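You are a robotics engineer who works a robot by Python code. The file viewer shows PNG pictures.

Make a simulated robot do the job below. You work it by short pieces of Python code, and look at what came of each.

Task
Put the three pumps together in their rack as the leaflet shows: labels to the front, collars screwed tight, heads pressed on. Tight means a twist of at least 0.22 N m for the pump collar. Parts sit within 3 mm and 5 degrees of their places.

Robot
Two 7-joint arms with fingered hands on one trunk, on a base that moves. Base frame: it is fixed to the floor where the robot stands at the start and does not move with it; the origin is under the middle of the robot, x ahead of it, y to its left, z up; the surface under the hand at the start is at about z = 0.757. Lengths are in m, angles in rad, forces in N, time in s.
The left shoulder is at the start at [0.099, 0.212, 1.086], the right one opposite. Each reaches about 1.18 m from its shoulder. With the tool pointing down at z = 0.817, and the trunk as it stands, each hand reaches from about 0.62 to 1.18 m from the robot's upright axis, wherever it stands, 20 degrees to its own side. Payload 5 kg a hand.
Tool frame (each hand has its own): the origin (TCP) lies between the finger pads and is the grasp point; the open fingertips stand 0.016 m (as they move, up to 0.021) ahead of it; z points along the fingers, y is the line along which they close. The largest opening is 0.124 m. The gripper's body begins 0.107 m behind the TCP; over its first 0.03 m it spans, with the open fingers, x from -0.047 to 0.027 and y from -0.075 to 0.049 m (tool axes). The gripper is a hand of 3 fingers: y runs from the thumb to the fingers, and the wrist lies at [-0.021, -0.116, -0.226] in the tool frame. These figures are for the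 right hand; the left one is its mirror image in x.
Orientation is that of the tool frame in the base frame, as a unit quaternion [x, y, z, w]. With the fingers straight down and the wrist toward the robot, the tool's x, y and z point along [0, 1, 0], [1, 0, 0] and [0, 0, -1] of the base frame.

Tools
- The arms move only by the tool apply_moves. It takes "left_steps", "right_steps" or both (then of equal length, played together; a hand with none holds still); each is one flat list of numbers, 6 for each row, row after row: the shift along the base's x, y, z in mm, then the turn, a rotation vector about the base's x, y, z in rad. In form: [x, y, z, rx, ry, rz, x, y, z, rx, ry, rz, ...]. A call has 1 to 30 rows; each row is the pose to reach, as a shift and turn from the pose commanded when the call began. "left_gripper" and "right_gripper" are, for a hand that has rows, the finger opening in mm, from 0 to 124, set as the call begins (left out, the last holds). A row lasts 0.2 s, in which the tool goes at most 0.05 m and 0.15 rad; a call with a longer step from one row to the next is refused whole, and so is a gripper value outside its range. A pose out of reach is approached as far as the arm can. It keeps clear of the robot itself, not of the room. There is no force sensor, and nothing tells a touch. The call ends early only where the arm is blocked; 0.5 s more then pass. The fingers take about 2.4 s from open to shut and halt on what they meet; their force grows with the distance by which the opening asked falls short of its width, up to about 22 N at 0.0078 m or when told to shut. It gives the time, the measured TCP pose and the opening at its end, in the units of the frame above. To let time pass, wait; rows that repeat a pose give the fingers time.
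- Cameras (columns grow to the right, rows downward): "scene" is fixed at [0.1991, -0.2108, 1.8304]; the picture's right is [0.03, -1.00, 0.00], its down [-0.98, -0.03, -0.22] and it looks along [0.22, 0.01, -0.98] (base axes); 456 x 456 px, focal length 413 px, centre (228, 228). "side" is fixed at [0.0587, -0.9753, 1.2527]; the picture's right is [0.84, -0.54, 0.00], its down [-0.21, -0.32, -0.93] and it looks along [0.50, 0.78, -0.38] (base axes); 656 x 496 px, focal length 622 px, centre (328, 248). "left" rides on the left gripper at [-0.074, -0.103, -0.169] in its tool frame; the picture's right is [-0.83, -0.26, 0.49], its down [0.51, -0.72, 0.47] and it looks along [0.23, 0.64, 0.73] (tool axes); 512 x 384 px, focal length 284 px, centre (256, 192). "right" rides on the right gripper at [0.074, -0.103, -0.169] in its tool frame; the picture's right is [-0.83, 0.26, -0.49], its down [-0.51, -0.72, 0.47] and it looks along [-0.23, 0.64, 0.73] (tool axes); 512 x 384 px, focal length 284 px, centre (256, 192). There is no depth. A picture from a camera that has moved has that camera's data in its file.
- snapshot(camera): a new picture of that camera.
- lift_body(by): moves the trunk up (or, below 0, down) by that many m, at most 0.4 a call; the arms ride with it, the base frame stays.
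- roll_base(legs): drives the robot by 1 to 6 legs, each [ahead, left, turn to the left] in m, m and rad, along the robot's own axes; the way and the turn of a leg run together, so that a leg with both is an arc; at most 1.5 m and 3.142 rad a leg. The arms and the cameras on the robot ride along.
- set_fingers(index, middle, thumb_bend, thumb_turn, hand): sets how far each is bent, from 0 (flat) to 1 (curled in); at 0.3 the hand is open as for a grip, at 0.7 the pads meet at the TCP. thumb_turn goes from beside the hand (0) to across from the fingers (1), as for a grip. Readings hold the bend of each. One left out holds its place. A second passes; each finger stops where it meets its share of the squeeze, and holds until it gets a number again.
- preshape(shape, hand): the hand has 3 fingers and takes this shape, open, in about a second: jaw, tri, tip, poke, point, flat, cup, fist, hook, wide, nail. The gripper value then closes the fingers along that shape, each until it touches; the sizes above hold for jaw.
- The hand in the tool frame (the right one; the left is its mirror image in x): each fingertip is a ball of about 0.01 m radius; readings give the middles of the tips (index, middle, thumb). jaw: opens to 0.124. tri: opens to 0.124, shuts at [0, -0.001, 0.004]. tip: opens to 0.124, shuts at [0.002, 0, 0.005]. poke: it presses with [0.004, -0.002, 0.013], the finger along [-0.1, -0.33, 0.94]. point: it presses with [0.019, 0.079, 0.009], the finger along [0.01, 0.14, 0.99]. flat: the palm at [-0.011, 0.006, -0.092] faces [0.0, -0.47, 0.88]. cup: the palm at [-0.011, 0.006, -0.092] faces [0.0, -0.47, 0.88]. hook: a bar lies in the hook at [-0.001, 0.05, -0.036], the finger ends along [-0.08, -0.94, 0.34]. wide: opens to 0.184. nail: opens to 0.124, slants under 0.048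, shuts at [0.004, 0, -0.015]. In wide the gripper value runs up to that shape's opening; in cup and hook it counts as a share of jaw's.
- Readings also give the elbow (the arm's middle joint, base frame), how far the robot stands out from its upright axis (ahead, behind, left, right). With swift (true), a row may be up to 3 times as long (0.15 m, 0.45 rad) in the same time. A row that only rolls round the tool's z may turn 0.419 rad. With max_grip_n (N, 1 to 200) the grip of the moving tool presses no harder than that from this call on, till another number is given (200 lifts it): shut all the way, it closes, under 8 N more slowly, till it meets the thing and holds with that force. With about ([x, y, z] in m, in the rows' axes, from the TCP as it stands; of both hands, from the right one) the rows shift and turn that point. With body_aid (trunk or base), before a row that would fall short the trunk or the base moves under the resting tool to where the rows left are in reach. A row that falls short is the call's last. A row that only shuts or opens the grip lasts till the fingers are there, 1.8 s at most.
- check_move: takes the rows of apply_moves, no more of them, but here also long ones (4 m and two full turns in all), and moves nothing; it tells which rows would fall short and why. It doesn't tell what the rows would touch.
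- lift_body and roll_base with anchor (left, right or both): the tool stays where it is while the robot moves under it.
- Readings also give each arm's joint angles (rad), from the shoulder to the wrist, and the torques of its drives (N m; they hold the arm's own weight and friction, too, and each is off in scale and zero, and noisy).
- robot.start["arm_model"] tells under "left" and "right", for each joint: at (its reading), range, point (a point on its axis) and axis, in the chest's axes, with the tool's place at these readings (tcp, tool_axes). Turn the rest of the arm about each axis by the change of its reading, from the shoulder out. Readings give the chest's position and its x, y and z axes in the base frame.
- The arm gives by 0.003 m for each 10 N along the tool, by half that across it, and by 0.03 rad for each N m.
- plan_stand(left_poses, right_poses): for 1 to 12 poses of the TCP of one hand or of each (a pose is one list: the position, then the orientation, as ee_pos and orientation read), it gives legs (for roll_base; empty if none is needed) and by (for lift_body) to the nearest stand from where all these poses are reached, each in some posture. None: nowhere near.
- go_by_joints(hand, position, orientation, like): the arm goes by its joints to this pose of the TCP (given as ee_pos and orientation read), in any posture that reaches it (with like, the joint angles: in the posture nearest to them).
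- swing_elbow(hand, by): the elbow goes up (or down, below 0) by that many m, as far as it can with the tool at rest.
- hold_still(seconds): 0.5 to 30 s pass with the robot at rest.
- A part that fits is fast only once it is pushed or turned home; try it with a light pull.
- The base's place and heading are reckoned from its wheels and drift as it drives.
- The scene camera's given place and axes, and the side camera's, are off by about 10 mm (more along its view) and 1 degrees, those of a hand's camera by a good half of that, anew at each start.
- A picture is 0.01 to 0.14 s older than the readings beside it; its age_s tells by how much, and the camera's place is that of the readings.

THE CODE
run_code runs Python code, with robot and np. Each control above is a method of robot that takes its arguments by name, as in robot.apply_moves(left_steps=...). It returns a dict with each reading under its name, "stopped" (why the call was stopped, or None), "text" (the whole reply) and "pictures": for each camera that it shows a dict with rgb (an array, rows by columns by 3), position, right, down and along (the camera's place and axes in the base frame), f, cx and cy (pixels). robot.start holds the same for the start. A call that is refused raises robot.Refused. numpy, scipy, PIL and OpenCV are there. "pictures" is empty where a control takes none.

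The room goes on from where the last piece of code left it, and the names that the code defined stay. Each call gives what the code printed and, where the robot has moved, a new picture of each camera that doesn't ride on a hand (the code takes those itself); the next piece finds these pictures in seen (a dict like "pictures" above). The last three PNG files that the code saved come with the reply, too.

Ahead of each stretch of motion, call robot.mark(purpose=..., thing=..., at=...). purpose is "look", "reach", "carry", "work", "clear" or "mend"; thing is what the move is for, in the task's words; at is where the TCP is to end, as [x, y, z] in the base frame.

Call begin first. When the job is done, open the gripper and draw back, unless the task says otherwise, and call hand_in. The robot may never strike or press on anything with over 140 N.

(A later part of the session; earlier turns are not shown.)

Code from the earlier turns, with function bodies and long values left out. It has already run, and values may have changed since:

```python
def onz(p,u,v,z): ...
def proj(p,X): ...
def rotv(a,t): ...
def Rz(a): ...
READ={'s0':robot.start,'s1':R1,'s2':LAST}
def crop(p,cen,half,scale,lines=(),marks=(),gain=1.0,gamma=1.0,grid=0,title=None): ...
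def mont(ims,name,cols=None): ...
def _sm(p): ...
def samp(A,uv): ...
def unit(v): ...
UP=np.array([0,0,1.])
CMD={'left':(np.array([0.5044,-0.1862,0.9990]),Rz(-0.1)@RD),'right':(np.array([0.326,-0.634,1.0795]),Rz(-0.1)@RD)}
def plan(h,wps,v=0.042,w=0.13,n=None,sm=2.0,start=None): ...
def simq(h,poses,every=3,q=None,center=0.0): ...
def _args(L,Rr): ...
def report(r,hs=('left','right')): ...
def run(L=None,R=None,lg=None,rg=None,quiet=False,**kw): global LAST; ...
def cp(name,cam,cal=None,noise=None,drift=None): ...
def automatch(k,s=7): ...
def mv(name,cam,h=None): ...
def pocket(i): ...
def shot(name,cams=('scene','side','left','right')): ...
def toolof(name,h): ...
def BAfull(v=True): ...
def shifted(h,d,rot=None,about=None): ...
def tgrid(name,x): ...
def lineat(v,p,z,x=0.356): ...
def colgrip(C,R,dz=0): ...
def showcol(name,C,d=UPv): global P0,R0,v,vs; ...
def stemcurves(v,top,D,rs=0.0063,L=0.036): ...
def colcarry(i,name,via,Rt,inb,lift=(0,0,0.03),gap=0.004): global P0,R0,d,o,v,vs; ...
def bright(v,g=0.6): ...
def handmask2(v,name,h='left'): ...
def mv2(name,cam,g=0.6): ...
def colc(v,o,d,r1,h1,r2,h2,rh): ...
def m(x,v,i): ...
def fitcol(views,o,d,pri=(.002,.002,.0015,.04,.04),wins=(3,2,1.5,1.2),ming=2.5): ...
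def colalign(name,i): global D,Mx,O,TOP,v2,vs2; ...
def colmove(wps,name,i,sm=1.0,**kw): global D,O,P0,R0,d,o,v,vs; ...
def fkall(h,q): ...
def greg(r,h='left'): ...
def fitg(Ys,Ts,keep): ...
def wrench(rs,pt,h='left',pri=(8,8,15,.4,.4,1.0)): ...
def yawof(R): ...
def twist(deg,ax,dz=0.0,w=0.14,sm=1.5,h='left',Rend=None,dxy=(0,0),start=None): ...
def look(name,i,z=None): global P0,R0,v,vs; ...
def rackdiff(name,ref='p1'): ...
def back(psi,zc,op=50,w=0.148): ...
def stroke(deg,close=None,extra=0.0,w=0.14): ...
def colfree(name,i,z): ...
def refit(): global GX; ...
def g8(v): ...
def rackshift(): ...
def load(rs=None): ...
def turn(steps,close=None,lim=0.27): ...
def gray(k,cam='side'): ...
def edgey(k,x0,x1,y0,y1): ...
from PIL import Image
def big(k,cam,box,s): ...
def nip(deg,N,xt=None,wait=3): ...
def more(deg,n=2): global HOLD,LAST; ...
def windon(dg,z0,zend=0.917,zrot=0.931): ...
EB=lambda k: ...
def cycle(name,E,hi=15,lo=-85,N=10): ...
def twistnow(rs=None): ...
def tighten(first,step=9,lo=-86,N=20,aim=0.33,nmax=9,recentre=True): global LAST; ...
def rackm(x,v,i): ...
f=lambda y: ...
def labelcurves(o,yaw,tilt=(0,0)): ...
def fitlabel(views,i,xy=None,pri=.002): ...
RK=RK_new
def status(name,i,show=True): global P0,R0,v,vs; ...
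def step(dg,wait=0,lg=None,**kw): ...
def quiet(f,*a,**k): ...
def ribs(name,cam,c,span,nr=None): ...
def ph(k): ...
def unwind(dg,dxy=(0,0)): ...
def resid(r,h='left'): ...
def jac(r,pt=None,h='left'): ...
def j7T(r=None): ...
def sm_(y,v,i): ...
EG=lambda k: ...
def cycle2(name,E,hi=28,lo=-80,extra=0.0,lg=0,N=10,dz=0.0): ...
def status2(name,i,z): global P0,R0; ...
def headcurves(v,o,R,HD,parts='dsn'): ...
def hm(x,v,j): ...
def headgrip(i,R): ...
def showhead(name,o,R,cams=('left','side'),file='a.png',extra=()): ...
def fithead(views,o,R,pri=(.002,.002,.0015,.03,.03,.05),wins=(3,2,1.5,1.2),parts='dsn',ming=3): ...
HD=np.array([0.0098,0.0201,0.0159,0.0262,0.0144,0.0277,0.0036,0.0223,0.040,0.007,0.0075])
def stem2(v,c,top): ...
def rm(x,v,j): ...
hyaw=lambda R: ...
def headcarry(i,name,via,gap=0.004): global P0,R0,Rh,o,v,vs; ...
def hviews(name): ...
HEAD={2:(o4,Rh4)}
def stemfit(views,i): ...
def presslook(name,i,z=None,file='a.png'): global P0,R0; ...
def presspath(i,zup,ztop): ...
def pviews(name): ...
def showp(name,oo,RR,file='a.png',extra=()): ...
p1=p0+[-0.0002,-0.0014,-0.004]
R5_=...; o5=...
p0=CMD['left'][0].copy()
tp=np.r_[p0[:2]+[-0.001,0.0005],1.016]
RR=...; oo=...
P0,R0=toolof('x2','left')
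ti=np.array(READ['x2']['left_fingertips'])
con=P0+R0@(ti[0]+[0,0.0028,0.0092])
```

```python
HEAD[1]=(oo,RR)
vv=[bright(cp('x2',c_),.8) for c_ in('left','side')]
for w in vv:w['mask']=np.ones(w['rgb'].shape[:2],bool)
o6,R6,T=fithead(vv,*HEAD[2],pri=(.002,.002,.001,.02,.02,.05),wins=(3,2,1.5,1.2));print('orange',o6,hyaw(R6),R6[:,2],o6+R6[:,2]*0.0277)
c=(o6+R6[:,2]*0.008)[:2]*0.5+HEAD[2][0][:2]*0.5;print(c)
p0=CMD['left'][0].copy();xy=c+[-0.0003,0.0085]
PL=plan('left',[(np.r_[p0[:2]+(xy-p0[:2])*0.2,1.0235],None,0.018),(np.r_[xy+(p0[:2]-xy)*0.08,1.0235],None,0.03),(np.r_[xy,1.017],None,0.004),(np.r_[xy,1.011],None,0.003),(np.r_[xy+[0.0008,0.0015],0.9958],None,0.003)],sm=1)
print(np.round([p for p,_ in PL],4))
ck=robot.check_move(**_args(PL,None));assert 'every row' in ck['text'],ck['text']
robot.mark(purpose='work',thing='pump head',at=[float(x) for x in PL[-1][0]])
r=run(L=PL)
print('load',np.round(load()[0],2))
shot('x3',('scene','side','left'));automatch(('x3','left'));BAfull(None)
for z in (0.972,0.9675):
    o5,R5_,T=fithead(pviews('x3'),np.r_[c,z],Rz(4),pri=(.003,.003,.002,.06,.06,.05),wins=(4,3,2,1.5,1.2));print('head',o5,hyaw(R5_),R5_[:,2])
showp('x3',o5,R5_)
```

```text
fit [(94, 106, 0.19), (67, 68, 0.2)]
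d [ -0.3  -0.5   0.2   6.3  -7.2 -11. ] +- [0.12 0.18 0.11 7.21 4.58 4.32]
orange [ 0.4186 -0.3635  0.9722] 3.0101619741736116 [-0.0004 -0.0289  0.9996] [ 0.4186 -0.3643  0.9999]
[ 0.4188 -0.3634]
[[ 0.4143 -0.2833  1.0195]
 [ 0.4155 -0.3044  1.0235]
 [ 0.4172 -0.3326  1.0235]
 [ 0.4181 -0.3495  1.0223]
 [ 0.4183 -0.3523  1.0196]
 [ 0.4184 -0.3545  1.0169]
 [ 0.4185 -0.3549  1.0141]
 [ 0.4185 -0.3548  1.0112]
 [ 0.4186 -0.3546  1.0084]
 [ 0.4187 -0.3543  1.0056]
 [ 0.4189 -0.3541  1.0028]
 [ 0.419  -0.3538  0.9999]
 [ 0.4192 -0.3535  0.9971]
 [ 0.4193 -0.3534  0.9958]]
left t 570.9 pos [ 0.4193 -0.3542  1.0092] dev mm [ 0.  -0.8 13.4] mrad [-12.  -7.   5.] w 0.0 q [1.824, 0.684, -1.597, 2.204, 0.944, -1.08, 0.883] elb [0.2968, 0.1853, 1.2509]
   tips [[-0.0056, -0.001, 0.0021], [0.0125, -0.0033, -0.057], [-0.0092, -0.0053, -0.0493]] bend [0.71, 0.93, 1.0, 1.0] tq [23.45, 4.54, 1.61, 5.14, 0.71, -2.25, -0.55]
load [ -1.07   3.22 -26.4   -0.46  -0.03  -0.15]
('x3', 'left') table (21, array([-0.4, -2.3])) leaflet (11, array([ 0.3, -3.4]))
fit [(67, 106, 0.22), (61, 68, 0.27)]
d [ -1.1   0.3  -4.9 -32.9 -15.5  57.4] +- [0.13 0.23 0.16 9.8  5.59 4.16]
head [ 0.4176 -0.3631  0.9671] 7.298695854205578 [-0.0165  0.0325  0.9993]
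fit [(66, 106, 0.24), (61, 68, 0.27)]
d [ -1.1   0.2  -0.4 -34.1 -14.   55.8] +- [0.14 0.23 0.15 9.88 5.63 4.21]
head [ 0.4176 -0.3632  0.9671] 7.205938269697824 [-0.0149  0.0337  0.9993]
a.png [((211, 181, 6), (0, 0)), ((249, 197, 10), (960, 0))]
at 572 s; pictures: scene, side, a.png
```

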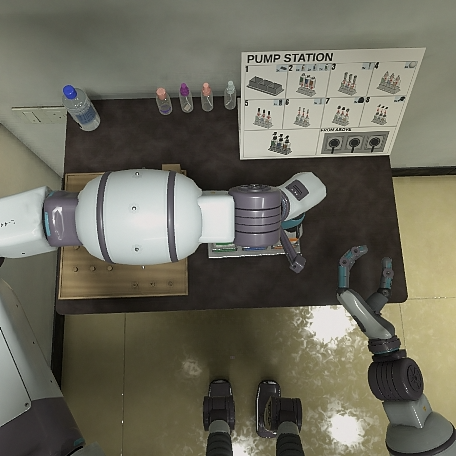

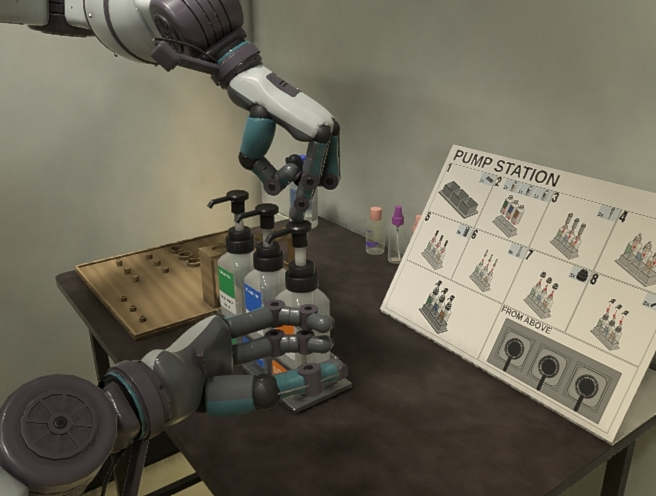

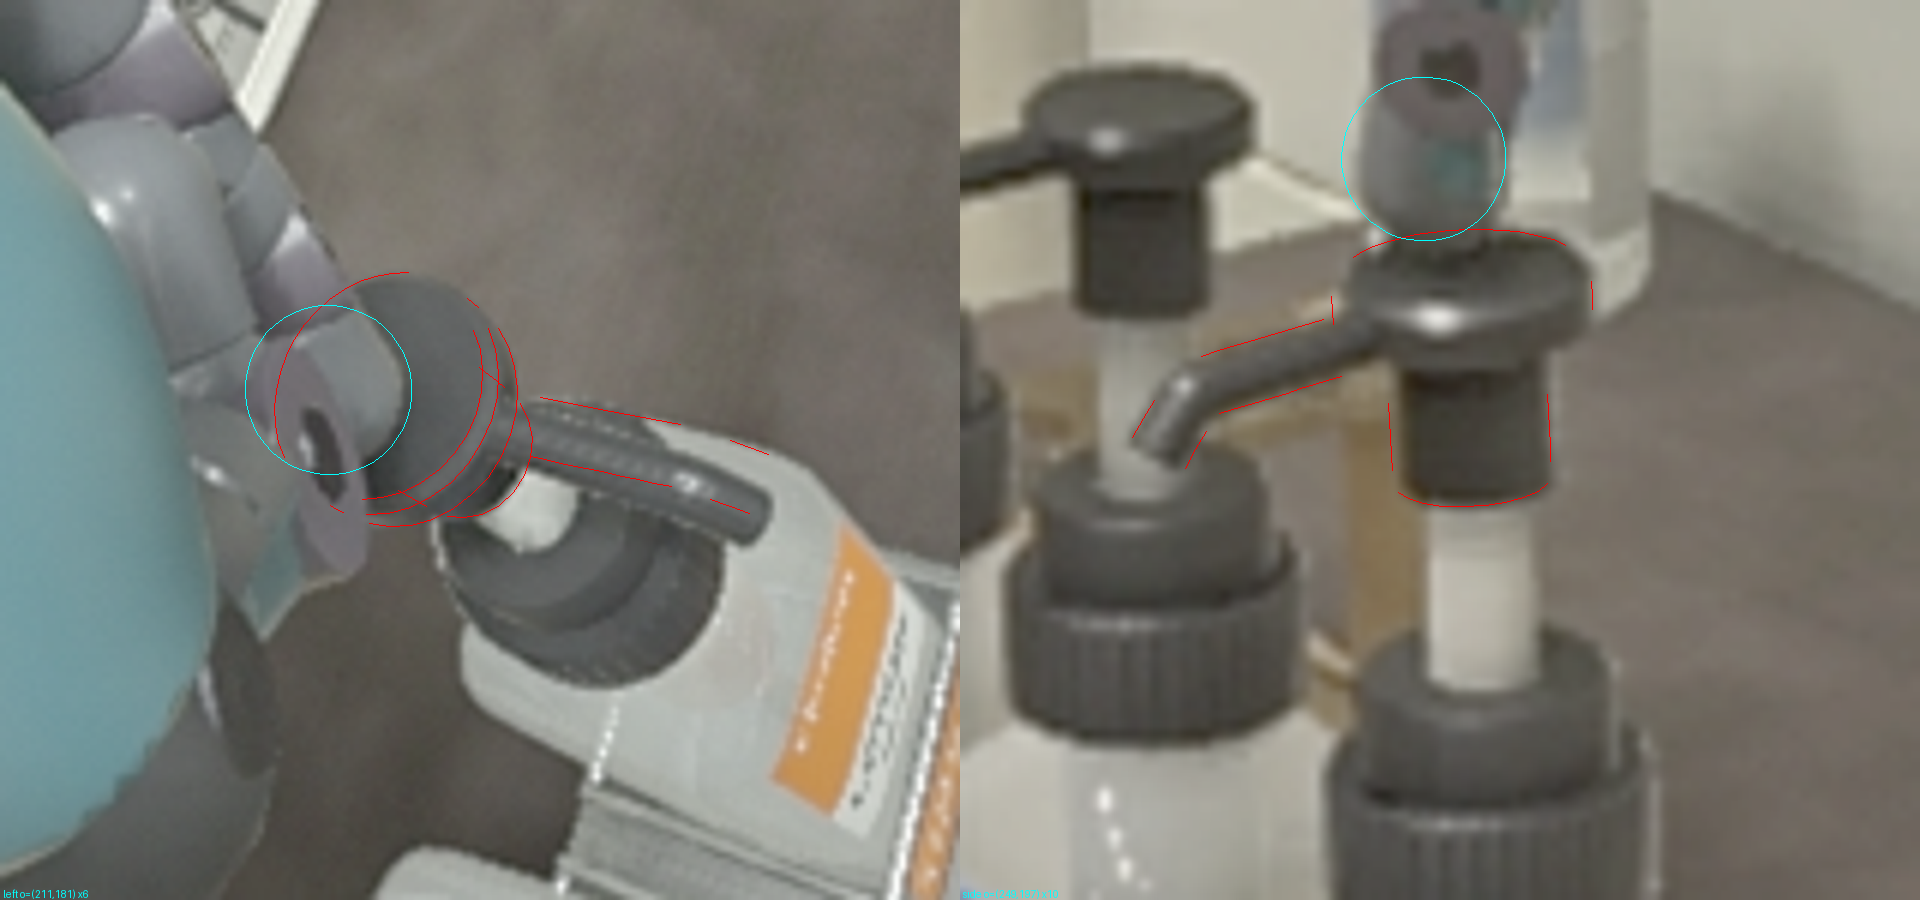

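```python
o5,R5_,T=fithead(pviews('x3'),np.r_[0.418,-0.3632,0.9672],Rz(2.5),pri=(.002,.002,.001,.03,.03,.05),wins=(2,1.5,1.2));print('head',o5,hyaw(R5_),R5_[:,2]);HEAD[2]=(o5,R5_)
p0=CMD['left'][0].copy();tp=np.r_[p0[:2]+[-0.001,-0.001],1.03]
robot.mark(purpose='clear',thing='pump head',at=[float(x) for x in tp])
r=run(L=plan('left',[(np.r_[tp[:2],1.012],None,0.006),(tp,None,0.012)],sm=1))
shot('x4',('scene','side','left','right'));automatch(('x4','left'));BAfull(None)
oo,RR,T=fithead(pviews('x4'),o5,Rz(hyaw(R5_)),pri=(.002,.002,.001,.04,.04,.05),wins=(2,1.5,1.2));print('head',oo,hyaw(RR),RR[:,2]);HEAD[2]=(oo,RR)
showp('x4',oo,RR)
vv=[bright(cp('x4',c_),.8) for c_ in('left','side')]
for w in vv:w['mask']=np.ones(w['rgb'].shape[:2],bool)
for k in(0,1):
    a_,b_,T=fithead(vv[1:],HEAD[k][0],Rz(hyaw(HEAD[k][1])),pri=(.001,.001,.001,.03,.03,.05),wins=(2,1.5,1.2));print(k,a_,hyaw(b_),b_[:,2])
```

```text
fit [(72, 106, 0.18), (59, 68, 0.19)]
d [  0.5   0.7  -0.4 -11.2 -41.6   4.3] +- [0.13 0.19 0.14 8.89 5.15 4.16]
head [ 0.4185 -0.3625  0.9668] 2.7599559409940317 [-0.0416  0.0111  0.9991]
left t 573.8 pos [ 0.4188 -0.3534  1.0317] dev mm [0.5 1.  1.7] mrad [ 3. -1.  3.] w 0.0 q [1.862, 0.679, -1.583, 2.213, 0.997, -1.11, 0.88] elb [0.302, 0.1833, 1.2664]
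   tips [[-0.004, 0.001, 0.0037], [0.0125, -0.0033, -0.057], [-0.0092, -0.0053, -0.0493]] bend [0.71, 0.93, 1.0, 1.0] tq [36.6, 2.38, 16.61, 5.44, -1.14, 0.64, -0.17]
('x4', 'left') table (22, array([-0.3, -1.6])) leaflet (11, array([ 1.3, -2.7]))
fit [(71, 106, 0.23), (66, 68, 0.16)]
d [  0.8  -0.5   0.8  14.1  -0.7 -11.4] +- [ 0.13  0.23  0.13 10.21  5.38  4.32]
head [ 0.4193 -0.3631  0.9675] 2.103461633857031 [-0.0008 -0.0141  0.9999]
a.png [((219, 186, 6), (0, 0)), ((250, 196, 10), (960, 0))]
fit [(67, 68, 0.18)]
d [ 0.6  0.2  0.9  1.6  5.8 15.8] +- [ 0.45  0.87  0.33 18.56 10.14 17.65]
0 [ 0.4071 -0.2072  0.9685] 7.021770993209813 [ 0.0058 -0.0015  1.    ]
fit [(67, 68, 0.17)]
d [ 0.1  0.   0.   8.5 13.2  2.4] +- [ 0.48  0.85  0.34 18.26 10.24 18.85]
1 [ 0.4137 -0.2831  0.9676] 3.282896230362628 [ 0.0132 -0.0085  0.9999]
at 574 s; pictures: scene, side, a.png
```

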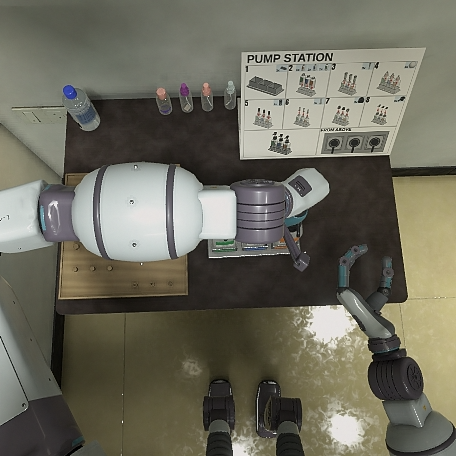

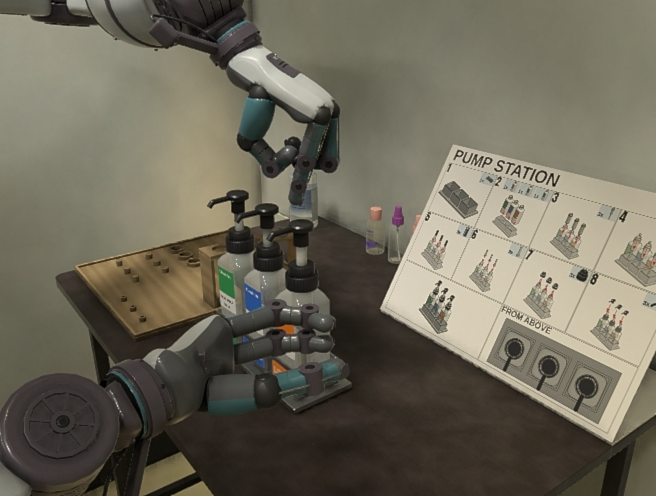

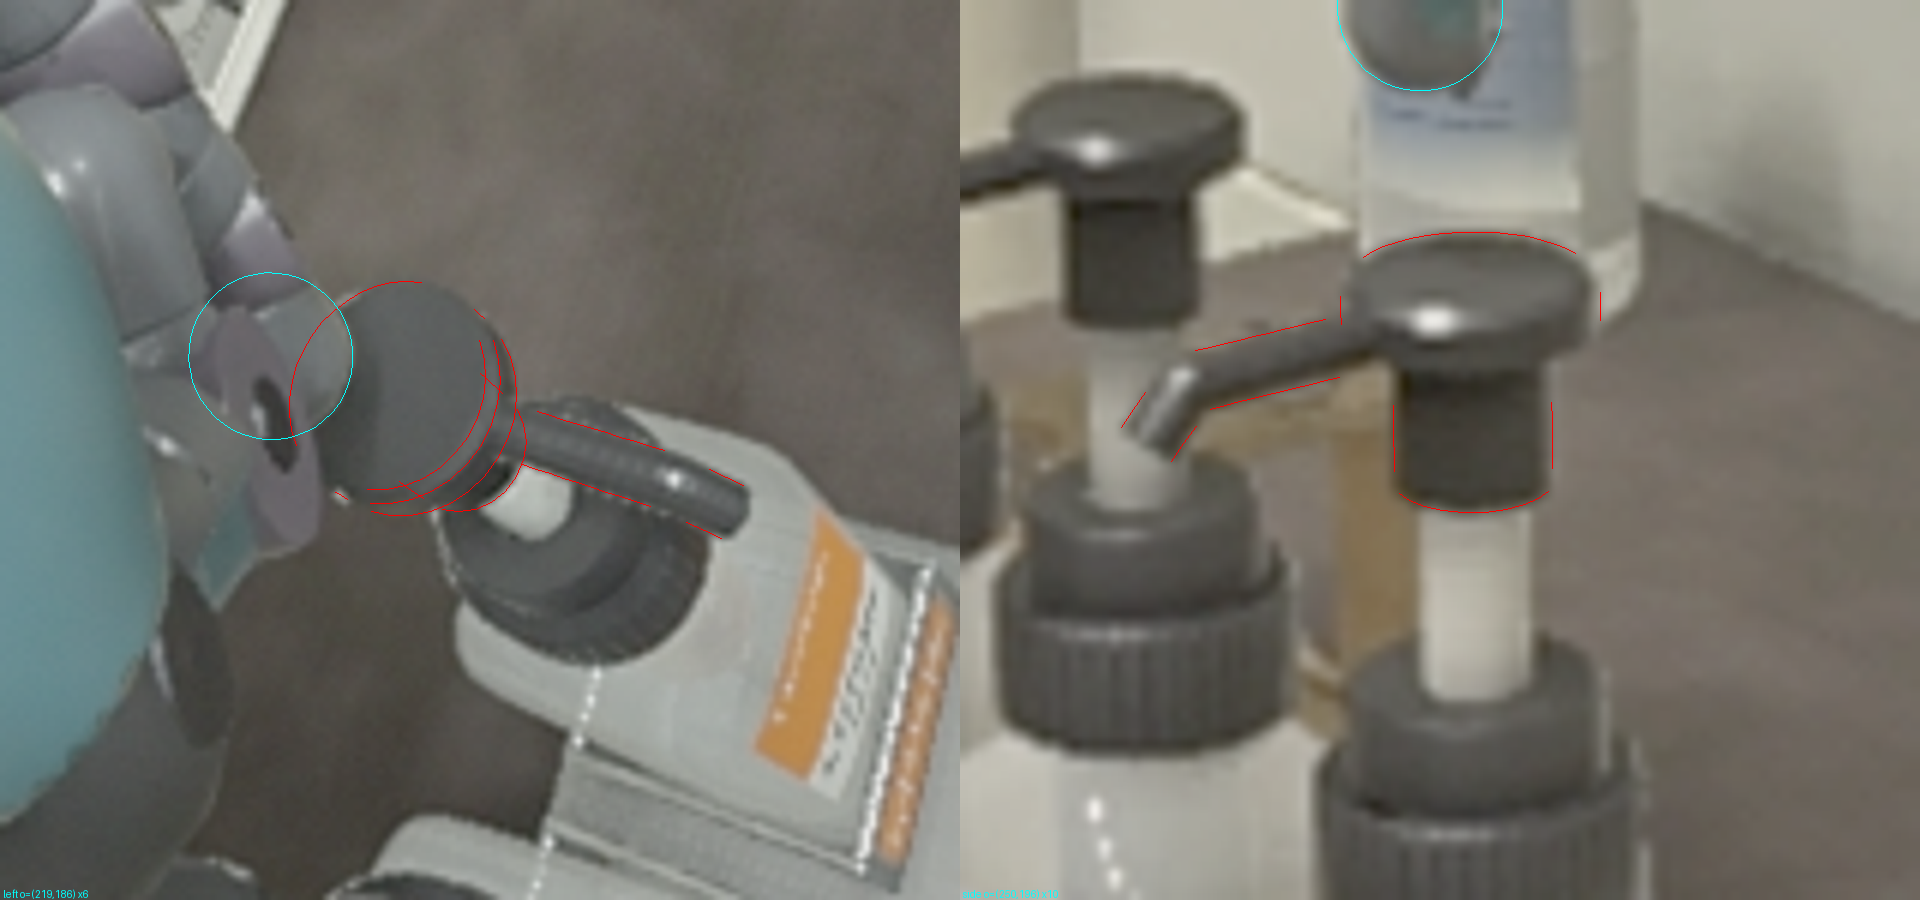

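```python
print(RK)
for name,i in (('x4',2),('x2',1),('w2',0)):
    print(name,i,fitlabel([mv(name,'left')],i))
```

```text
[ 0.4135 -0.2848  0.0759  0.078   0.0313  0.8064  0.0466  0.1208  0.7655]
fit [(45, 48, 0.09)]
2 off [-0.1 -0.1 -0.2] yaw 3.5 rel rack -0.8 +- 0.56
x4 2 (array([ 0.4194, -0.3627,  0.7653]), np.float64(0.061323597738051676), [array([[354.8772, 312.918 ],
       [356.0168, 310.2582],
       [356.8082, 307.526 ],
       [357.5726, 304.8043],
       [358.127 , 302.0457],
       [358.7851, 299.331 ],
       [359.5716, 296.6664],
       [360.204 , 293.979 ],
       [360.8591, 291.3141],
       [361.7513, 288.727 ],
       [361.9937, 285.9885],
       [362.7811, 283.407 ],
       [363.7219, 278.5315],
       [362.1268, 278.8688],
       [361.8656, 278.0122],
       [361.2169, 277.4839],
       [360.6451, 276.8729],
       [360.0881, 276.2338],
       [359.4215, 275.6763],
       [358.2945, 271.9256],
       [357.736 , 271.1912],
       [354.8918, 274.8674],
       [354.0665, 277.6901],
       [353.2624, 280.5379],
       [352.8102, 283.5005],
       [351.8818, 286.3545],
       [351.1374, 289.2782],
       [350.2309, 292.1785],
       [349.6555, 295.1887],
       [348.9383, 298.1813],
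       [347.8694, 301.1   ],
       [346.886 , 304.0628],
       [346.0691, 307.0919],
       [346.1058, 311.9583],
       [346.8647, 312.3152],
       [347.5092, 312.839 ],
       [348.2206, 313.2286],
       [348.8948, 313.6578],
       [349.6095, 313.9978],
       [350.2856, 314.3806],
       [350.9134, 314.8227],
       [351.6035, 315.1407],
       [352.1762, 315.6339],
       [352.9058, 315.8465],
       [353.3216, 316.5615]])])
fit [(46, 48, 0.16)]
1 off [-0.1  0.8 -0. ] yaw 4.7 rel rack 0.4 +- 0.55
x2 1 (array([ 0.4134, -0.284 ,  0.7654]), np.float64(0.08285102614508505), [array([[354.0105, 312.4005],
       [354.989 , 309.564 ],
       [355.8952, 306.7308],
       [356.7409, 303.9036],
       [357.113 , 300.9869],
       [357.8787, 298.1802],
       [358.5708, 295.3759],
       [359.0014, 292.5305],
       [359.7913, 289.7867],
       [360.3118, 286.9995],
       [360.836 , 284.2318],
       [361.3777, 281.4864],
       [361.0864, 277.5128],
       [360.7501, 276.67  ],
       [360.1044, 276.0838],
       [359.7502, 275.2252],
       [358.9837, 274.7133],
       [359.6943, 272.8853],
       [359.0854, 272.2012],
       [358.4153, 271.5538],
       [357.8425, 270.8033],
       [357.1843, 270.1098],
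       [355.9765, 268.572 ],
       [353.0154, 272.3639],
       [352.104 , 275.2886],
       [351.8465, 278.3942],
       [351.3855, 281.4729],
       [350.0219, 284.355 ],
       [350.0097, 287.5881],
       [348.9064, 290.5794],
       [347.9652, 293.6335],
       [347.0354, 296.714 ],
       [346.6466, 299.9497],
       [344.6753, 306.204 ],
       [344.9593, 311.2795],
       [345.6594, 311.833 ],
       [346.4139, 312.2706],
       [347.0831, 312.8244],
       [347.8899, 313.1253],
       [348.5353, 313.6699],
       [349.3127, 313.972 ],
       [350.0672, 314.2888],
       [350.691 , 314.8001],
       [351.3173, 315.2851],
       [352.0554, 315.563 ],
       [352.8811, 315.6746]])])
fit [(44, 48, 0.18)]
0 off [ 0.5  1.1 -0.5] yaw 7.6 rel rack 3.3 +- 0.53
w2 0 (array([ 0.4081, -0.2059,  0.7649]), np.float64(0.1334508908207836), [array([[353.9707, 316.333 ],
       [354.9023, 313.4087],
       [355.7602, 310.4937],
       [356.1837, 307.5242],
       [356.8413, 304.6176],
       [357.506 , 301.7338],
       [357.8925, 298.8223],
       [358.4745, 295.9664],
       [358.919 , 293.107 ],
       [359.537 , 290.2988],
       [359.8559, 287.4584],
       [360.1619, 284.6359],
       [359.6706, 280.4475],
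       [359.3974, 279.5443],
       [358.8829, 278.848 ],
       [358.299 , 278.1997],
       [357.6086, 277.6331],
       [356.9999, 276.9743],
       [356.3595, 276.3274],
       [355.7678, 275.618 ],
       [355.0794, 274.9798],
       [354.484 , 274.2375],
       [354.1239, 273.2591],
       [351.8733, 275.8263],
       [350.9767, 278.8073],
       [350.7557, 281.9404],
       [349.918 , 284.9816],
       [349.051 , 288.0422],
       [347.9434, 294.3579],
       [347.643 , 297.6023],
       [346.915 , 300.792 ],
       [345.9684, 303.967 ],
       [344.4248, 310.4636],
       [345.3487, 315.6029],
       [346.1162, 316.0181],
       [346.8538, 316.4595],
       [347.5551, 316.9392],
       [348.253 , 317.399 ],
       [348.9361, 317.8599],
       [349.7102, 318.1338],
       [350.3547, 318.6145],
       [351.08  , 318.9275],
       [351.8812, 319.0819],
       [353.1659, 319.8897]])])
at 574 s; pictures: none, as the robot has not moved
```

```python
import io,contextlib
def q(f,*a,**k):
    with contextlib.redirect_stdout(io.StringIO()):return f(*a,**k)
for i,names in ((0,('v3','v4','v5','v6','w1','w2','w3')),(1,('u7','u8','u9','v3','v6','w2','w5','w6','w8','x2')),(2,('t4','u4','u7','x2','x3','x4'))):
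    out=[]
    for n in names:
        p_,y_,T=q(fitlabel,[mv(n,'left')],i);out.append((n,round(float(np.degrees(y_-RK[2])),1),len(T[0])))
    print(i,out)
print(rackshift())
```

```text
0 [('v3', 3.6, 47), ('v4', 3.3, 47), ('v5', 3.2, 48), ('v6', 3.5, 48), ('w1', 2.6, 47), ('w2', 3.3, 44), ('w3', 3.5, 47)]
1 [('u7', 0.8, 48), ('u8', -1.5, 45), ('u9', -0.0, 45), ('v3', 2.0, 44), ('v6', 2.0, 45), ('w2', 1.9, 46), ('w5', 1.2, 47), ('w6', -0.4, 47), ('w8', 0.1, 47), ('x2', 0.4, 46)]
2 [('t4', 1.5, 44), ('u4', -0.3, 43), ('u7', -1.3, 48), ('x2', -1.2, 46), ('x3', -1.5, 45), ('x4', -0.8, 45)]
[ 0.02 -0.02  0.03 -0.01]
at 574 s; pictures: none, as the robot has not moved
```

```python
n='v6';w=cp(n,'left');p_,y_,T=q(fitlabel,[mv(n,'left')],0)
mont([crop(w,(365,255),(100,110),4,[c for c,_ in labelcurves(p_,y_)],gamma=.7),crop(cp('v1','scene'),pocket(1)+[0,0,0.85],(55,36),10,[],gamma=.7)],'a.png')
```

```text
a.png [((265, 145, 4), (0, 0)), ((201, 195, 10), (1100, 0))]
at 574 s; pictures: none, as the robot has not moved
```

View a.png

```text
The path a.png is not an absolute path, it should start with `/`. Maybe you meant /a.png?
```

```python
import os;print(os.getcwd())
mont([crop(w,(365,255),(100,110),4,[c for c,_ in labelcurves(p_,y_)],gamma=.7),crop(cp('v1','scene'),pocket(1)+[0,0,0.85],(55,36),10,[],gamma=.7)],'c.png')
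```

```text
/workdir/runs/start0
c.png [((265, 145, 4), (0, 0)), ((201, 195, 10), (1100, 0))]
at 574 s; pictures: none, as the robot has not moved
```

```python
mont([crop(w,(365,255),(100,110),4,[c for c,_ in labelcurves(p_,y_)],gamma=.7),crop(cp('v1','scene'),pocket(1)+[0,0,0.85],(53,40),9,[],gamma=.7)],'a.png')
```

```text
a.png [((265, 145, 4), (0, 0)), ((203, 191, 9), (954, 0))]
at 574 s; pictures: a.png
```

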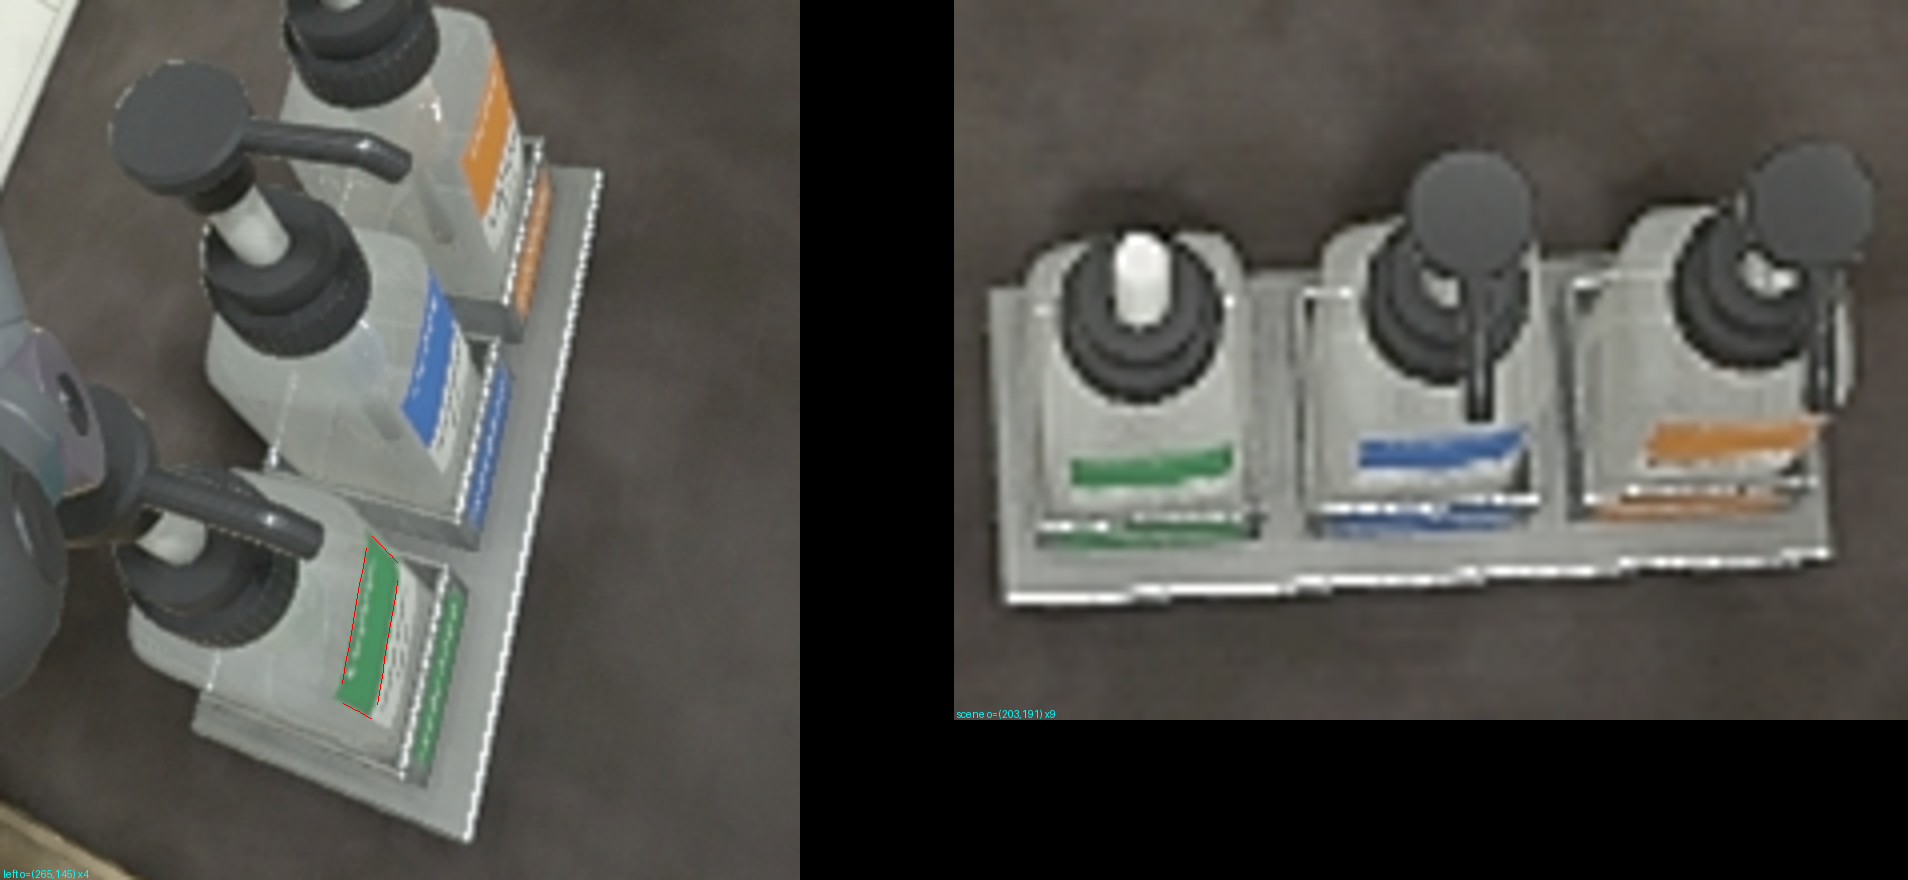

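```python
def linehead(v,a,b,pol,chan=None,w=2.0,n=40):
    A=_sm(v).astype(float)
    P=np.linspace(a,b,n);uv=proj(v,P)
    for it in range(3):
        t=unit(uv[-1]-uv[0]);nn=np.array([t[1],-t[0]]);s=np.arange(-w,w+.01,0.1);qq=uv[:,None]+s[None,:,None]*nn
        f=(lambda Z:Z.mean(-1)) if chan is None else (lambda Z:Z@np.array(chan,float))
        if pol==2:g=f(samp(A,qq))-0.5*(f(samp(A,qq+1.5*nn))+f(samp(A,qq-1.5*nn)))
        else:g=np.abs(f(samp(A,qq+0.5*nn))-f(samp(A,qq-0.5*nn)))
        e=np.clip(g-0.6*g.max(1,keepdims=True),0,None);so=(e*s).sum(1)/e.sum(1)
        k=np.arange(n);c=np.polyfit(k,so,1);ww=1/np.sqrt(1+((so-np.polyval(c,k))/0.3)**2);c=np.polyfit(k,so,1,w=ww)
        uv=uv+np.polyval(c,k)[:,None]*nn;w=1.3
    p0_,p1_=onz(v,uv[0],a[2]),onz(v,uv[-1],b[2]);d=p0_-p1_
    return np.degrees(np.arctan2(-d[0],d[1])),np.std(so-np.polyval(c,k))
Rk=rotv(UP,RK[2]);C0=np.array([RK[0],RK[1],0])
for i,names in ((0,('v3','v4','v6','w2','w3')),(1,('u7','u9','v6','w6','w8','x2')),(2,('t4','u4','x2','x4'))):
    for n in names:
        v=mv(n,'left');p_,y_,T=q(fitlabel,[v],i);cs=labelcurves(p_,y_)
        lo=linehead(v,cs[0][0][0],cs[0][0][-1],0);hi=linehead(v,cs[2][0][-1],cs[2][0][0],0)
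        yc=(1-i)*RK[3]
        base=linehead(v,C0+Rk@[-RK[6],min(yc+0.08,0.115),RK[8]],C0+Rk@[-RK[6],max(yc-0.08,-0.115),RK[8]],2,w=3)
        wall=linehead(v,C0+Rk@[-RK[4]-0.001,yc+0.028,RK[5]],C0+Rk@[-RK[4]-0.001,yc-0.028,RK[5]],2,w=2.5)
        print(i,n,'label lo %.1f (%.2f) hi %.1f (%.2f)  base %.1f (%.2f) wall %.1f (%.2f)'%(*lo,*hi,*base,*wall),' fit %.1f'%np.degrees(y_))
```

```text
Traceback (most recent call last):
  File "code283", line 18, in <module>
    lo=linehead(v,cs[0][0][0],cs[0][0][-1],0);hi=linehead(v,cs[2][0][-1],cs[2][0][0],0)
  File "code283", line 12, in linehead
    p0_,p1_=onz(v,uv[0],a[2]),onz(v,uv[-1],b[2]);d=p0_-p1_
            ~~~^^^^^^^^^^^^^^
TypeError: onz() missing 1 required positional argument: 'z'
at 574 s; pictures: none, as the robot has not moved
```

```python
def linehead(v,a,b,pol,chan=None,w=2.0,n=40):
    A=_sm(v).astype(float)
    P=np.linspace(a,b,n);uv=proj(v,P)
    for it in range(3):
        t=unit(uv[-1]-uv[0]);nn=np.array([t[1],-t[0]]);s=np.arange(-w,w+.01,0.1);qq=uv[:,None]+s[None,:,None]*nn
        f=(lambda Z:Z.mean(-1)) if chan is None else (lambda Z:Z@np.array(chan,float))
        if pol==2:g=f(samp(A,qq))-0.5*(f(samp(A,qq+1.5*nn))+f(samp(A,qq-1.5*nn)))
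        else:g=np.linalg.norm(samp(A,qq+0.5*nn)-samp(A,qq-0.5*nn),axis=-1)
        e=np.clip(g-0.6*g.max(1,keepdims=True),0,None)+1e-9;so=(e*s).sum(1)/e.sum(1)
        k=np.arange(n);c=np.polyfit(k,so,1);ww=1/np.sqrt(1+((so-np.polyval(c,k))/0.3)**2);c=np.polyfit(k,so,1,w=ww)
        uv=uv+np.polyval(c,k)[:,None]*nn;w=1.3
    p0_,p1_=onz(v,*uv[0],a[2]),onz(v,*uv[-1],b[2]);d=p0_-p1_
    return np.degrees(np.arctan2(-d[0],d[1])),np.std(so-np.polyval(c,k))
def labelrel(i,n):
    v=mv(n,'left');p_,y_,T=q(fitlabel,[v],i);cs=labelcurves(p_,y_)
    lo=linehead(v,cs[0][0][0],cs[0][0][-1],0);hi=linehead(v,cs[2][0][-1],cs[2][0][0],0)
    yc=(1-i)*RK[3]
    base=linehead(v,C0+Rk@[-RK[6],min(yc+0.08,0.115),RK[8]],C0+Rk@[-RK[6],max(yc-0.08,-0.115),RK[8]],2,w=3)
    wall=linehead(v,C0+Rk@[-RK[4]-0.001,yc+0.028,RK[5]],C0+Rk@[-RK[4]-0.001,yc-0.028,RK[5]],2,w=2.5)
    print(i,n,'label lo %.1f (%.2f) hi %.1f (%.2f)  base %.1f (%.2f) wall %.1f (%.2f)'%(*lo,*hi,*base,*wall),' fit %.1f'%np.degrees(y_))
for i,names in ((0,('v3','v4','v6','w2','w3')),(1,('u7','u9','v6','w6','w8','x2')),(2,('t4','u4','x2','x4'))):
    for n in names:labelrel(i,n)
```

```text
0 v3 label lo 7.2 (0.16) hi 7.2 (0.49)  base 4.3 (0.11) wall 4.5 (0.13)  fit 7.9
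0 v4 label lo 7.2 (0.15) hi 8.6 (0.43)  base 4.3 (0.09) wall 4.5 (0.12)  fit 7.7
0 v6 label lo 7.0 (0.13) hi 7.3 (0.24)  base 4.3 (0.09) wall 4.6 (0.11)  fit 7.9
0 w2 label lo 7.0 (0.18) hi 7.3 (0.41)  base 4.3 (0.08) wall 4.5 (0.12)  fit 7.6
0 w3 label lo 7.0 (0.17) hi 7.1 (0.30)  base 4.3 (0.11) wall 4.5 (0.12)  fit 7.8
1 u7 label lo 6.6 (0.14) hi 6.5 (0.19)  base 4.4 (0.16) wall 4.6 (0.13)  fit 5.1
1 u9 label lo 6.7 (0.13) hi 6.7 (0.38)  base 4.4 (0.22) wall 4.5 (0.13)  fit 4.3
1 v6 label lo 6.5 (0.17) hi 5.7 (0.43)  base 4.4 (0.10) wall 4.5 (0.13)  fit 6.3
1 w6 label lo 5.0 (0.14) hi 5.8 (0.42)  base 4.3 (0.10) wall 4.6 (0.11)  fit 4.0
1 w8 label lo 5.0 (0.16) hi 5.3 (0.36)  base 4.4 (0.10) wall 4.6 (0.12)  fit 4.5
1 x2 label lo 5.1 (0.16) hi 5.5 (0.55)  base 4.4 (0.11) wall 4.5 (0.12)  fit 4.7
2 t4 label lo 5.3 (0.12) hi 5.1 (0.16)  base 4.4 (0.25) wall 4.5 (0.12)  fit 5.9
2 u4 label lo 3.5 (0.15) hi 2.9 (0.31)  base 4.4 (0.17) wall 4.5 (0.13)  fit 4.1
2 x2 label lo 3.6 (0.12) hi 4.2 (0.34)  base 4.4 (0.12) wall 4.5 (0.12)  fit 3.2
2 x4 label lo 3.5 (0.14) hi 3.4 (0.13)  base 4.3 (0.10) wall 4.4 (0.11)  fit 3.5
at 574 s; pictures: none, as the robot has not moved
```

```python
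ks=[k for k in ('u5','u6','v1','v2','x4','x2','w2','w6','w8','v6') ]
avg=np.mean([cp(k,'side')['rgb'].astype(float) for k in ks],0)
im=Image.fromarray(avg.astype(np.uint8))
a=im.crop((405,270,470,345)).resize((65*12,75*12),Image.BICUBIC);b=im.crop((578,285,643,360)).resize((65*12,75*12),Image.BICUBIC)
mont([a,b],'a.png')
Image.fromarray(cp('v6','left')['rgb']).resize((1536,1152),Image.BICUBIC).save('b.png')
```

```text
a.png [(None, (0, 0)), (None, (780, 0))]
at 574 s; pictures: a.png, b.png
```

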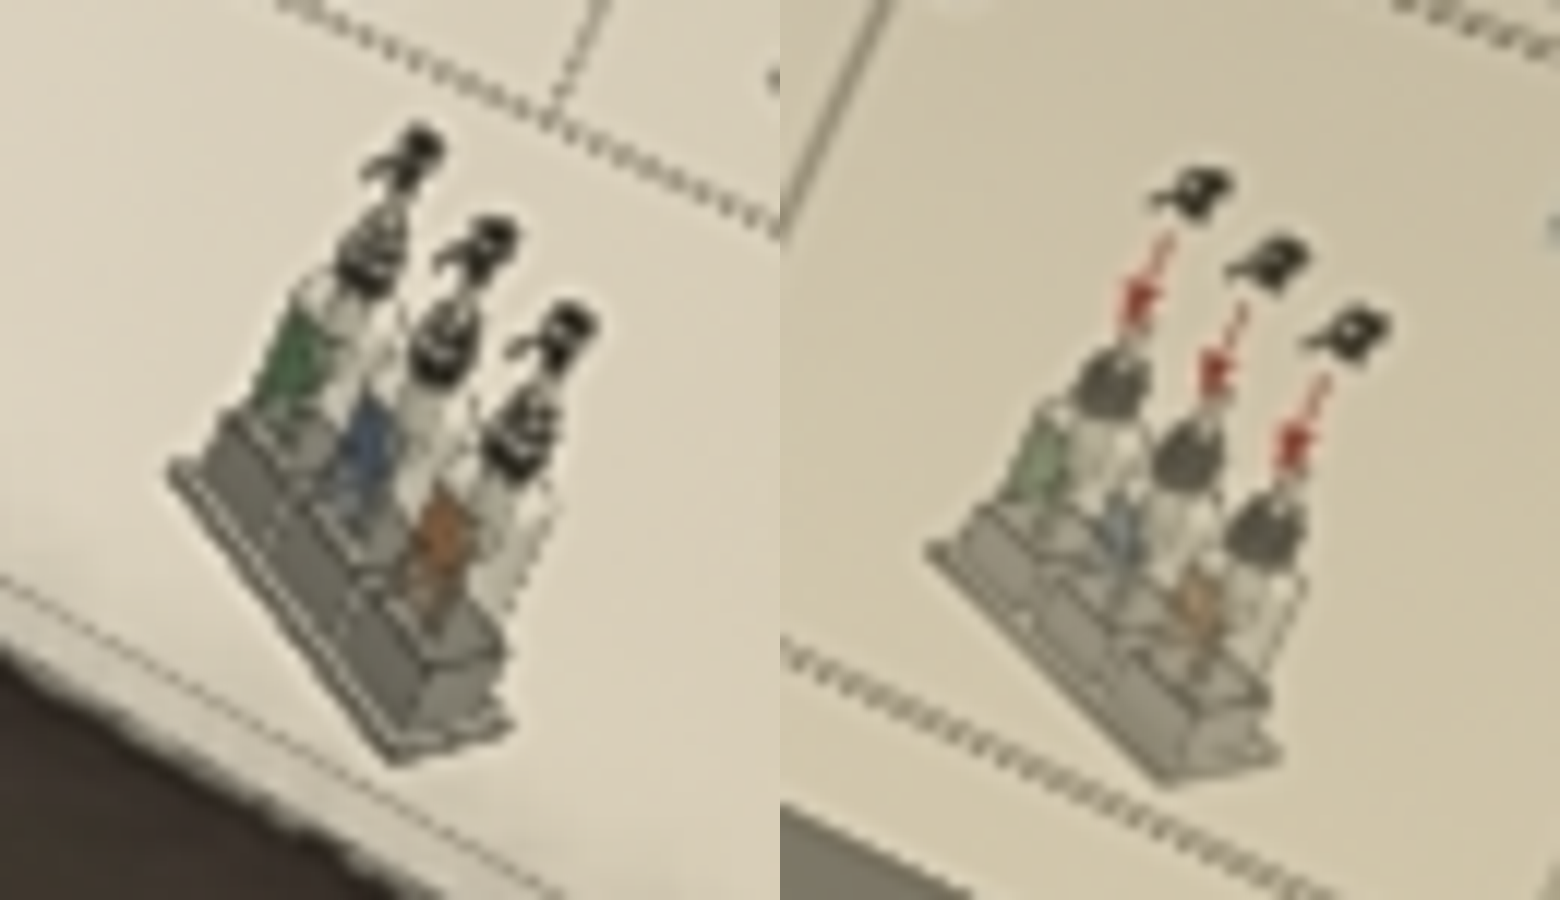

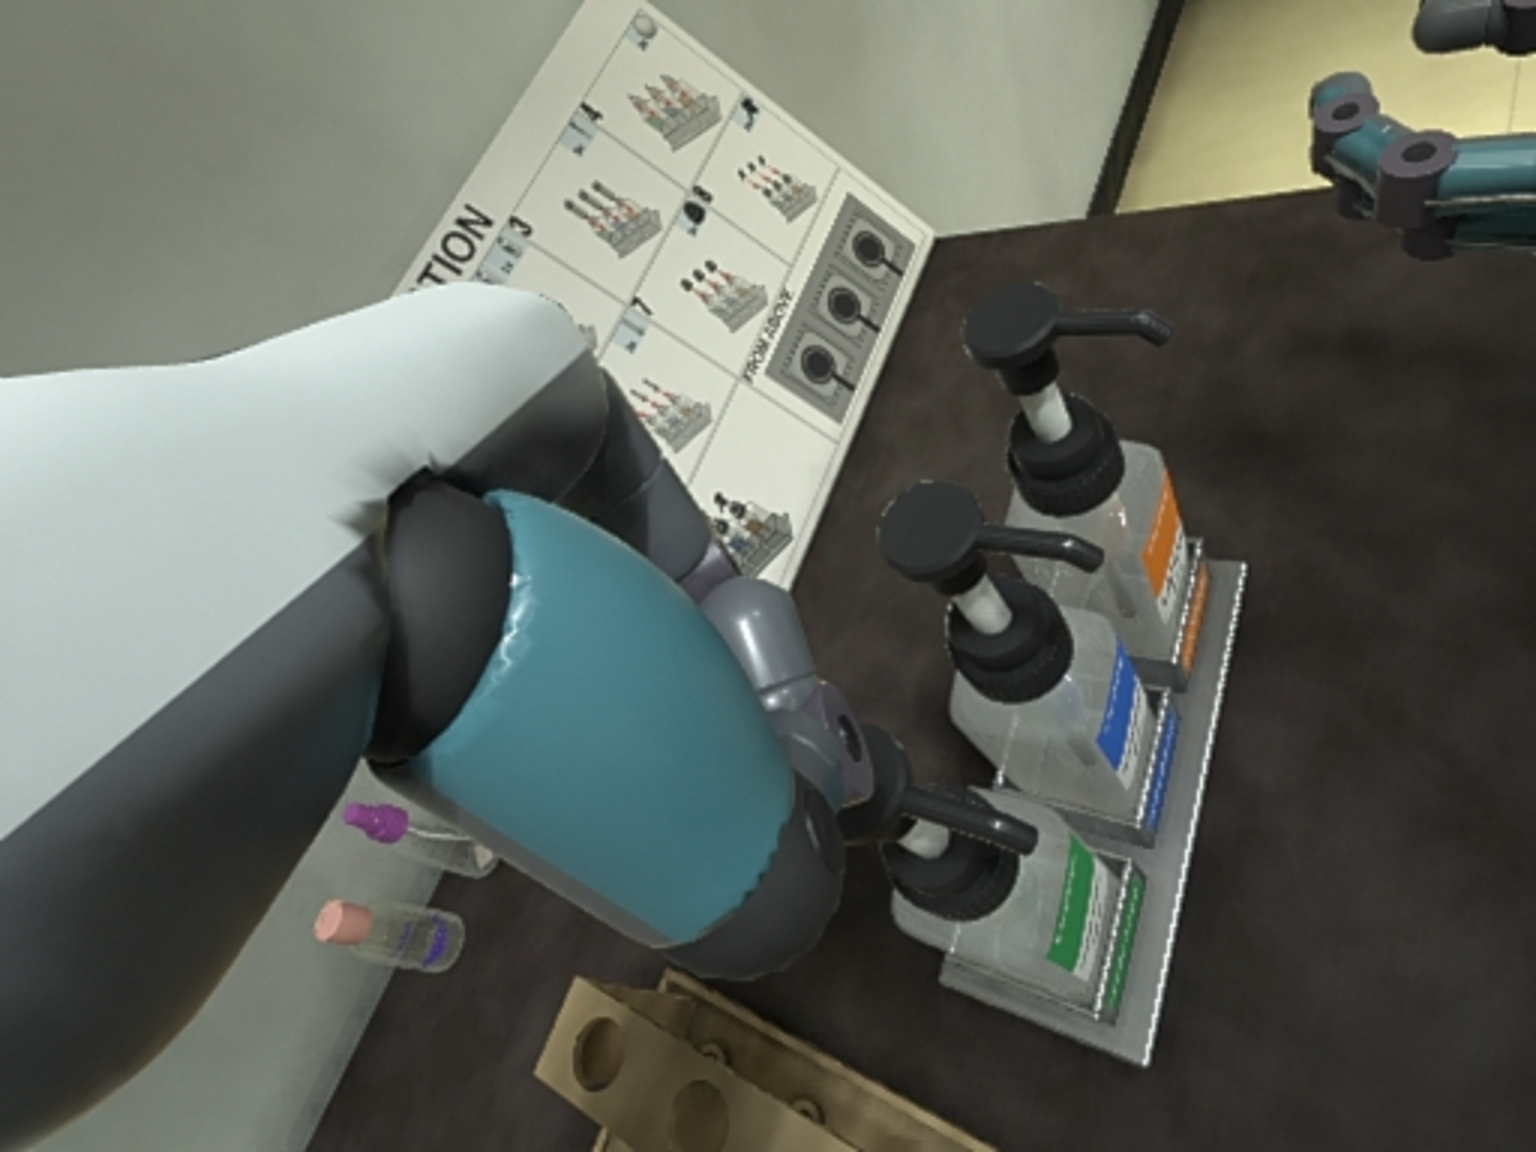

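```python
p0=CMD['left'][0].copy();tp=np.array([0.35,-0.07,1.06])
PL=plan('left',[(p0+[-0.005,0.03,0.02],None,0.03),(tp,None,0.045)],sm=1.5)
simq('left',PL,3)
ck=robot.check_move(**_args(PL,None));assert 'every row' in ck['text'],ck['text']
robot.mark(purpose='clear',thing='pump head',at=[float(x) for x in tp])
r=run(L=PL)
r=robot.preshape(shape='jaw',hand='left');LAST=r;report(r,['left'])
shot('y1',('scene','side','left','right'));automatch(('y1','left'));BAfull(None)
vv=[bright(cp('y1',c_),.8) for c_ in('scene','side','left')]
for w in vv:w['mask']=np.ones(w['rgb'].shape[:2],bool)
FIN={}
for k in range(3):
    a_,b_,T=q(fithead,vv[:2],HEAD[k][0],Rz(hyaw(HEAD[k][1])),pri=(.001,.001,.001,.02,.02,.05),wins=(2,1.5,1.2));FIN[k]=(a_,b_)
    print(k,a_,'off pocket mm',np.round((a_-pocket(k))[:2]*1000,1),'yaw rel rack %.1f'%(hyaw(b_)-4.35),'lean deg %.1f'%np.degrees(np.arccos(b_[2,2])))
print(rackshift())
mont([crop(cp('y1','side'),(270,290),(95,115),4,[],gamma=.7),crop(cp('y1','scene'),pocket(1)+[0,0,0.87],(53,40),9,[c for k in FIN for c,_ in headcurves(cp('y1','scene'),*FIN[k],HD)],gamma=.7)],'a.png')
Image.fromarray(cp('y1','left')['rgb']).resize((1280,960),Image.BICUBIC).save('b.png')
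```

```text
l 2 [ 0.404 -0.286  1.052] [ 1.89  0.85 -1.57  2.3   1.08 -1.08  0.79] err 0.0 marg 0.22 elb [0.25 0.24 1.28]
l 5 [ 0.373 -0.162  1.056] [ 1.9   1.18 -1.57  2.4   1.22 -0.98  0.54] err 0.0 marg 0.11 elb [0.12 0.34 1.29]
l 8 [ 0.35 -0.07  1.06] [ 1.91  1.42 -1.57  2.41  1.38 -0.93  0.28] err 0.0 marg 0.1 elb [0.01 0.38 1.29]
left t 576.8 pos [ 0.3479 -0.0694  1.0615] dev mm [-2.1  0.6  1.5] mrad [ 3. -1.  3.] w 0.0 q [1.855, 1.424, -1.513, 2.419, 1.372, -0.934, 0.279] elb [0.0131, 0.3787, 1.2915]
   tips [[-0.004, 0.001, 0.0037], [0.0125, -0.0033, -0.057], [-0.0092, -0.0053, -0.0493]] bend [0.71, 0.93, 1.0, 1.0] tq [19.82, 4.31, 14.15, 4.88, -0.51, 0.79, -0.03]
left t 577.7 pos [ 0.3478 -0.0694  1.0612] dev mm [-2.2  0.6  1.2] mrad [ 3. -1.  3.] w 0.1125 q [1.855, 1.422, -1.515, 2.419, 1.372, -0.934, 0.279] elb [0.0131, 0.3787, 1.2915]
   tips [[-0.0052, 0.0684, 0.0052], [0.0156, 0.0631, 0.0045], [-0.0011, -0.0686, 0.0034]] bend [0.32, 0.35, 0.34, 0.98] tq [21.17, 4.77, 14.65, 4.79, -0.48, 0.98, -0.05]
('y1', 'left') table (21, array([-0.8, -0.3])) leaflet (51, array([ 0.6, -1.7]))
0 [ 0.4071 -0.2074  0.9685] off pocket mm [-0.5 -0.4] yaw rel rack 1.3 lean deg 0.4
1 [ 0.4132 -0.2839  0.968 ] off pocket mm [-0.3  0.9] yaw rel rack -1.0 lean deg 0.9
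2 [ 0.4188 -0.3631  0.9676] off pocket mm [-0.6 -0.5] yaw rel rack -1.4 lean deg 0.7
[ 0.02 -0.02  0.01  0.01]
a.png [((175, 175, 4), (0, 0)), ((203, 189, 9), (954, 0))]
at 578 s; pictures: scene, side, a.png, b.png
```

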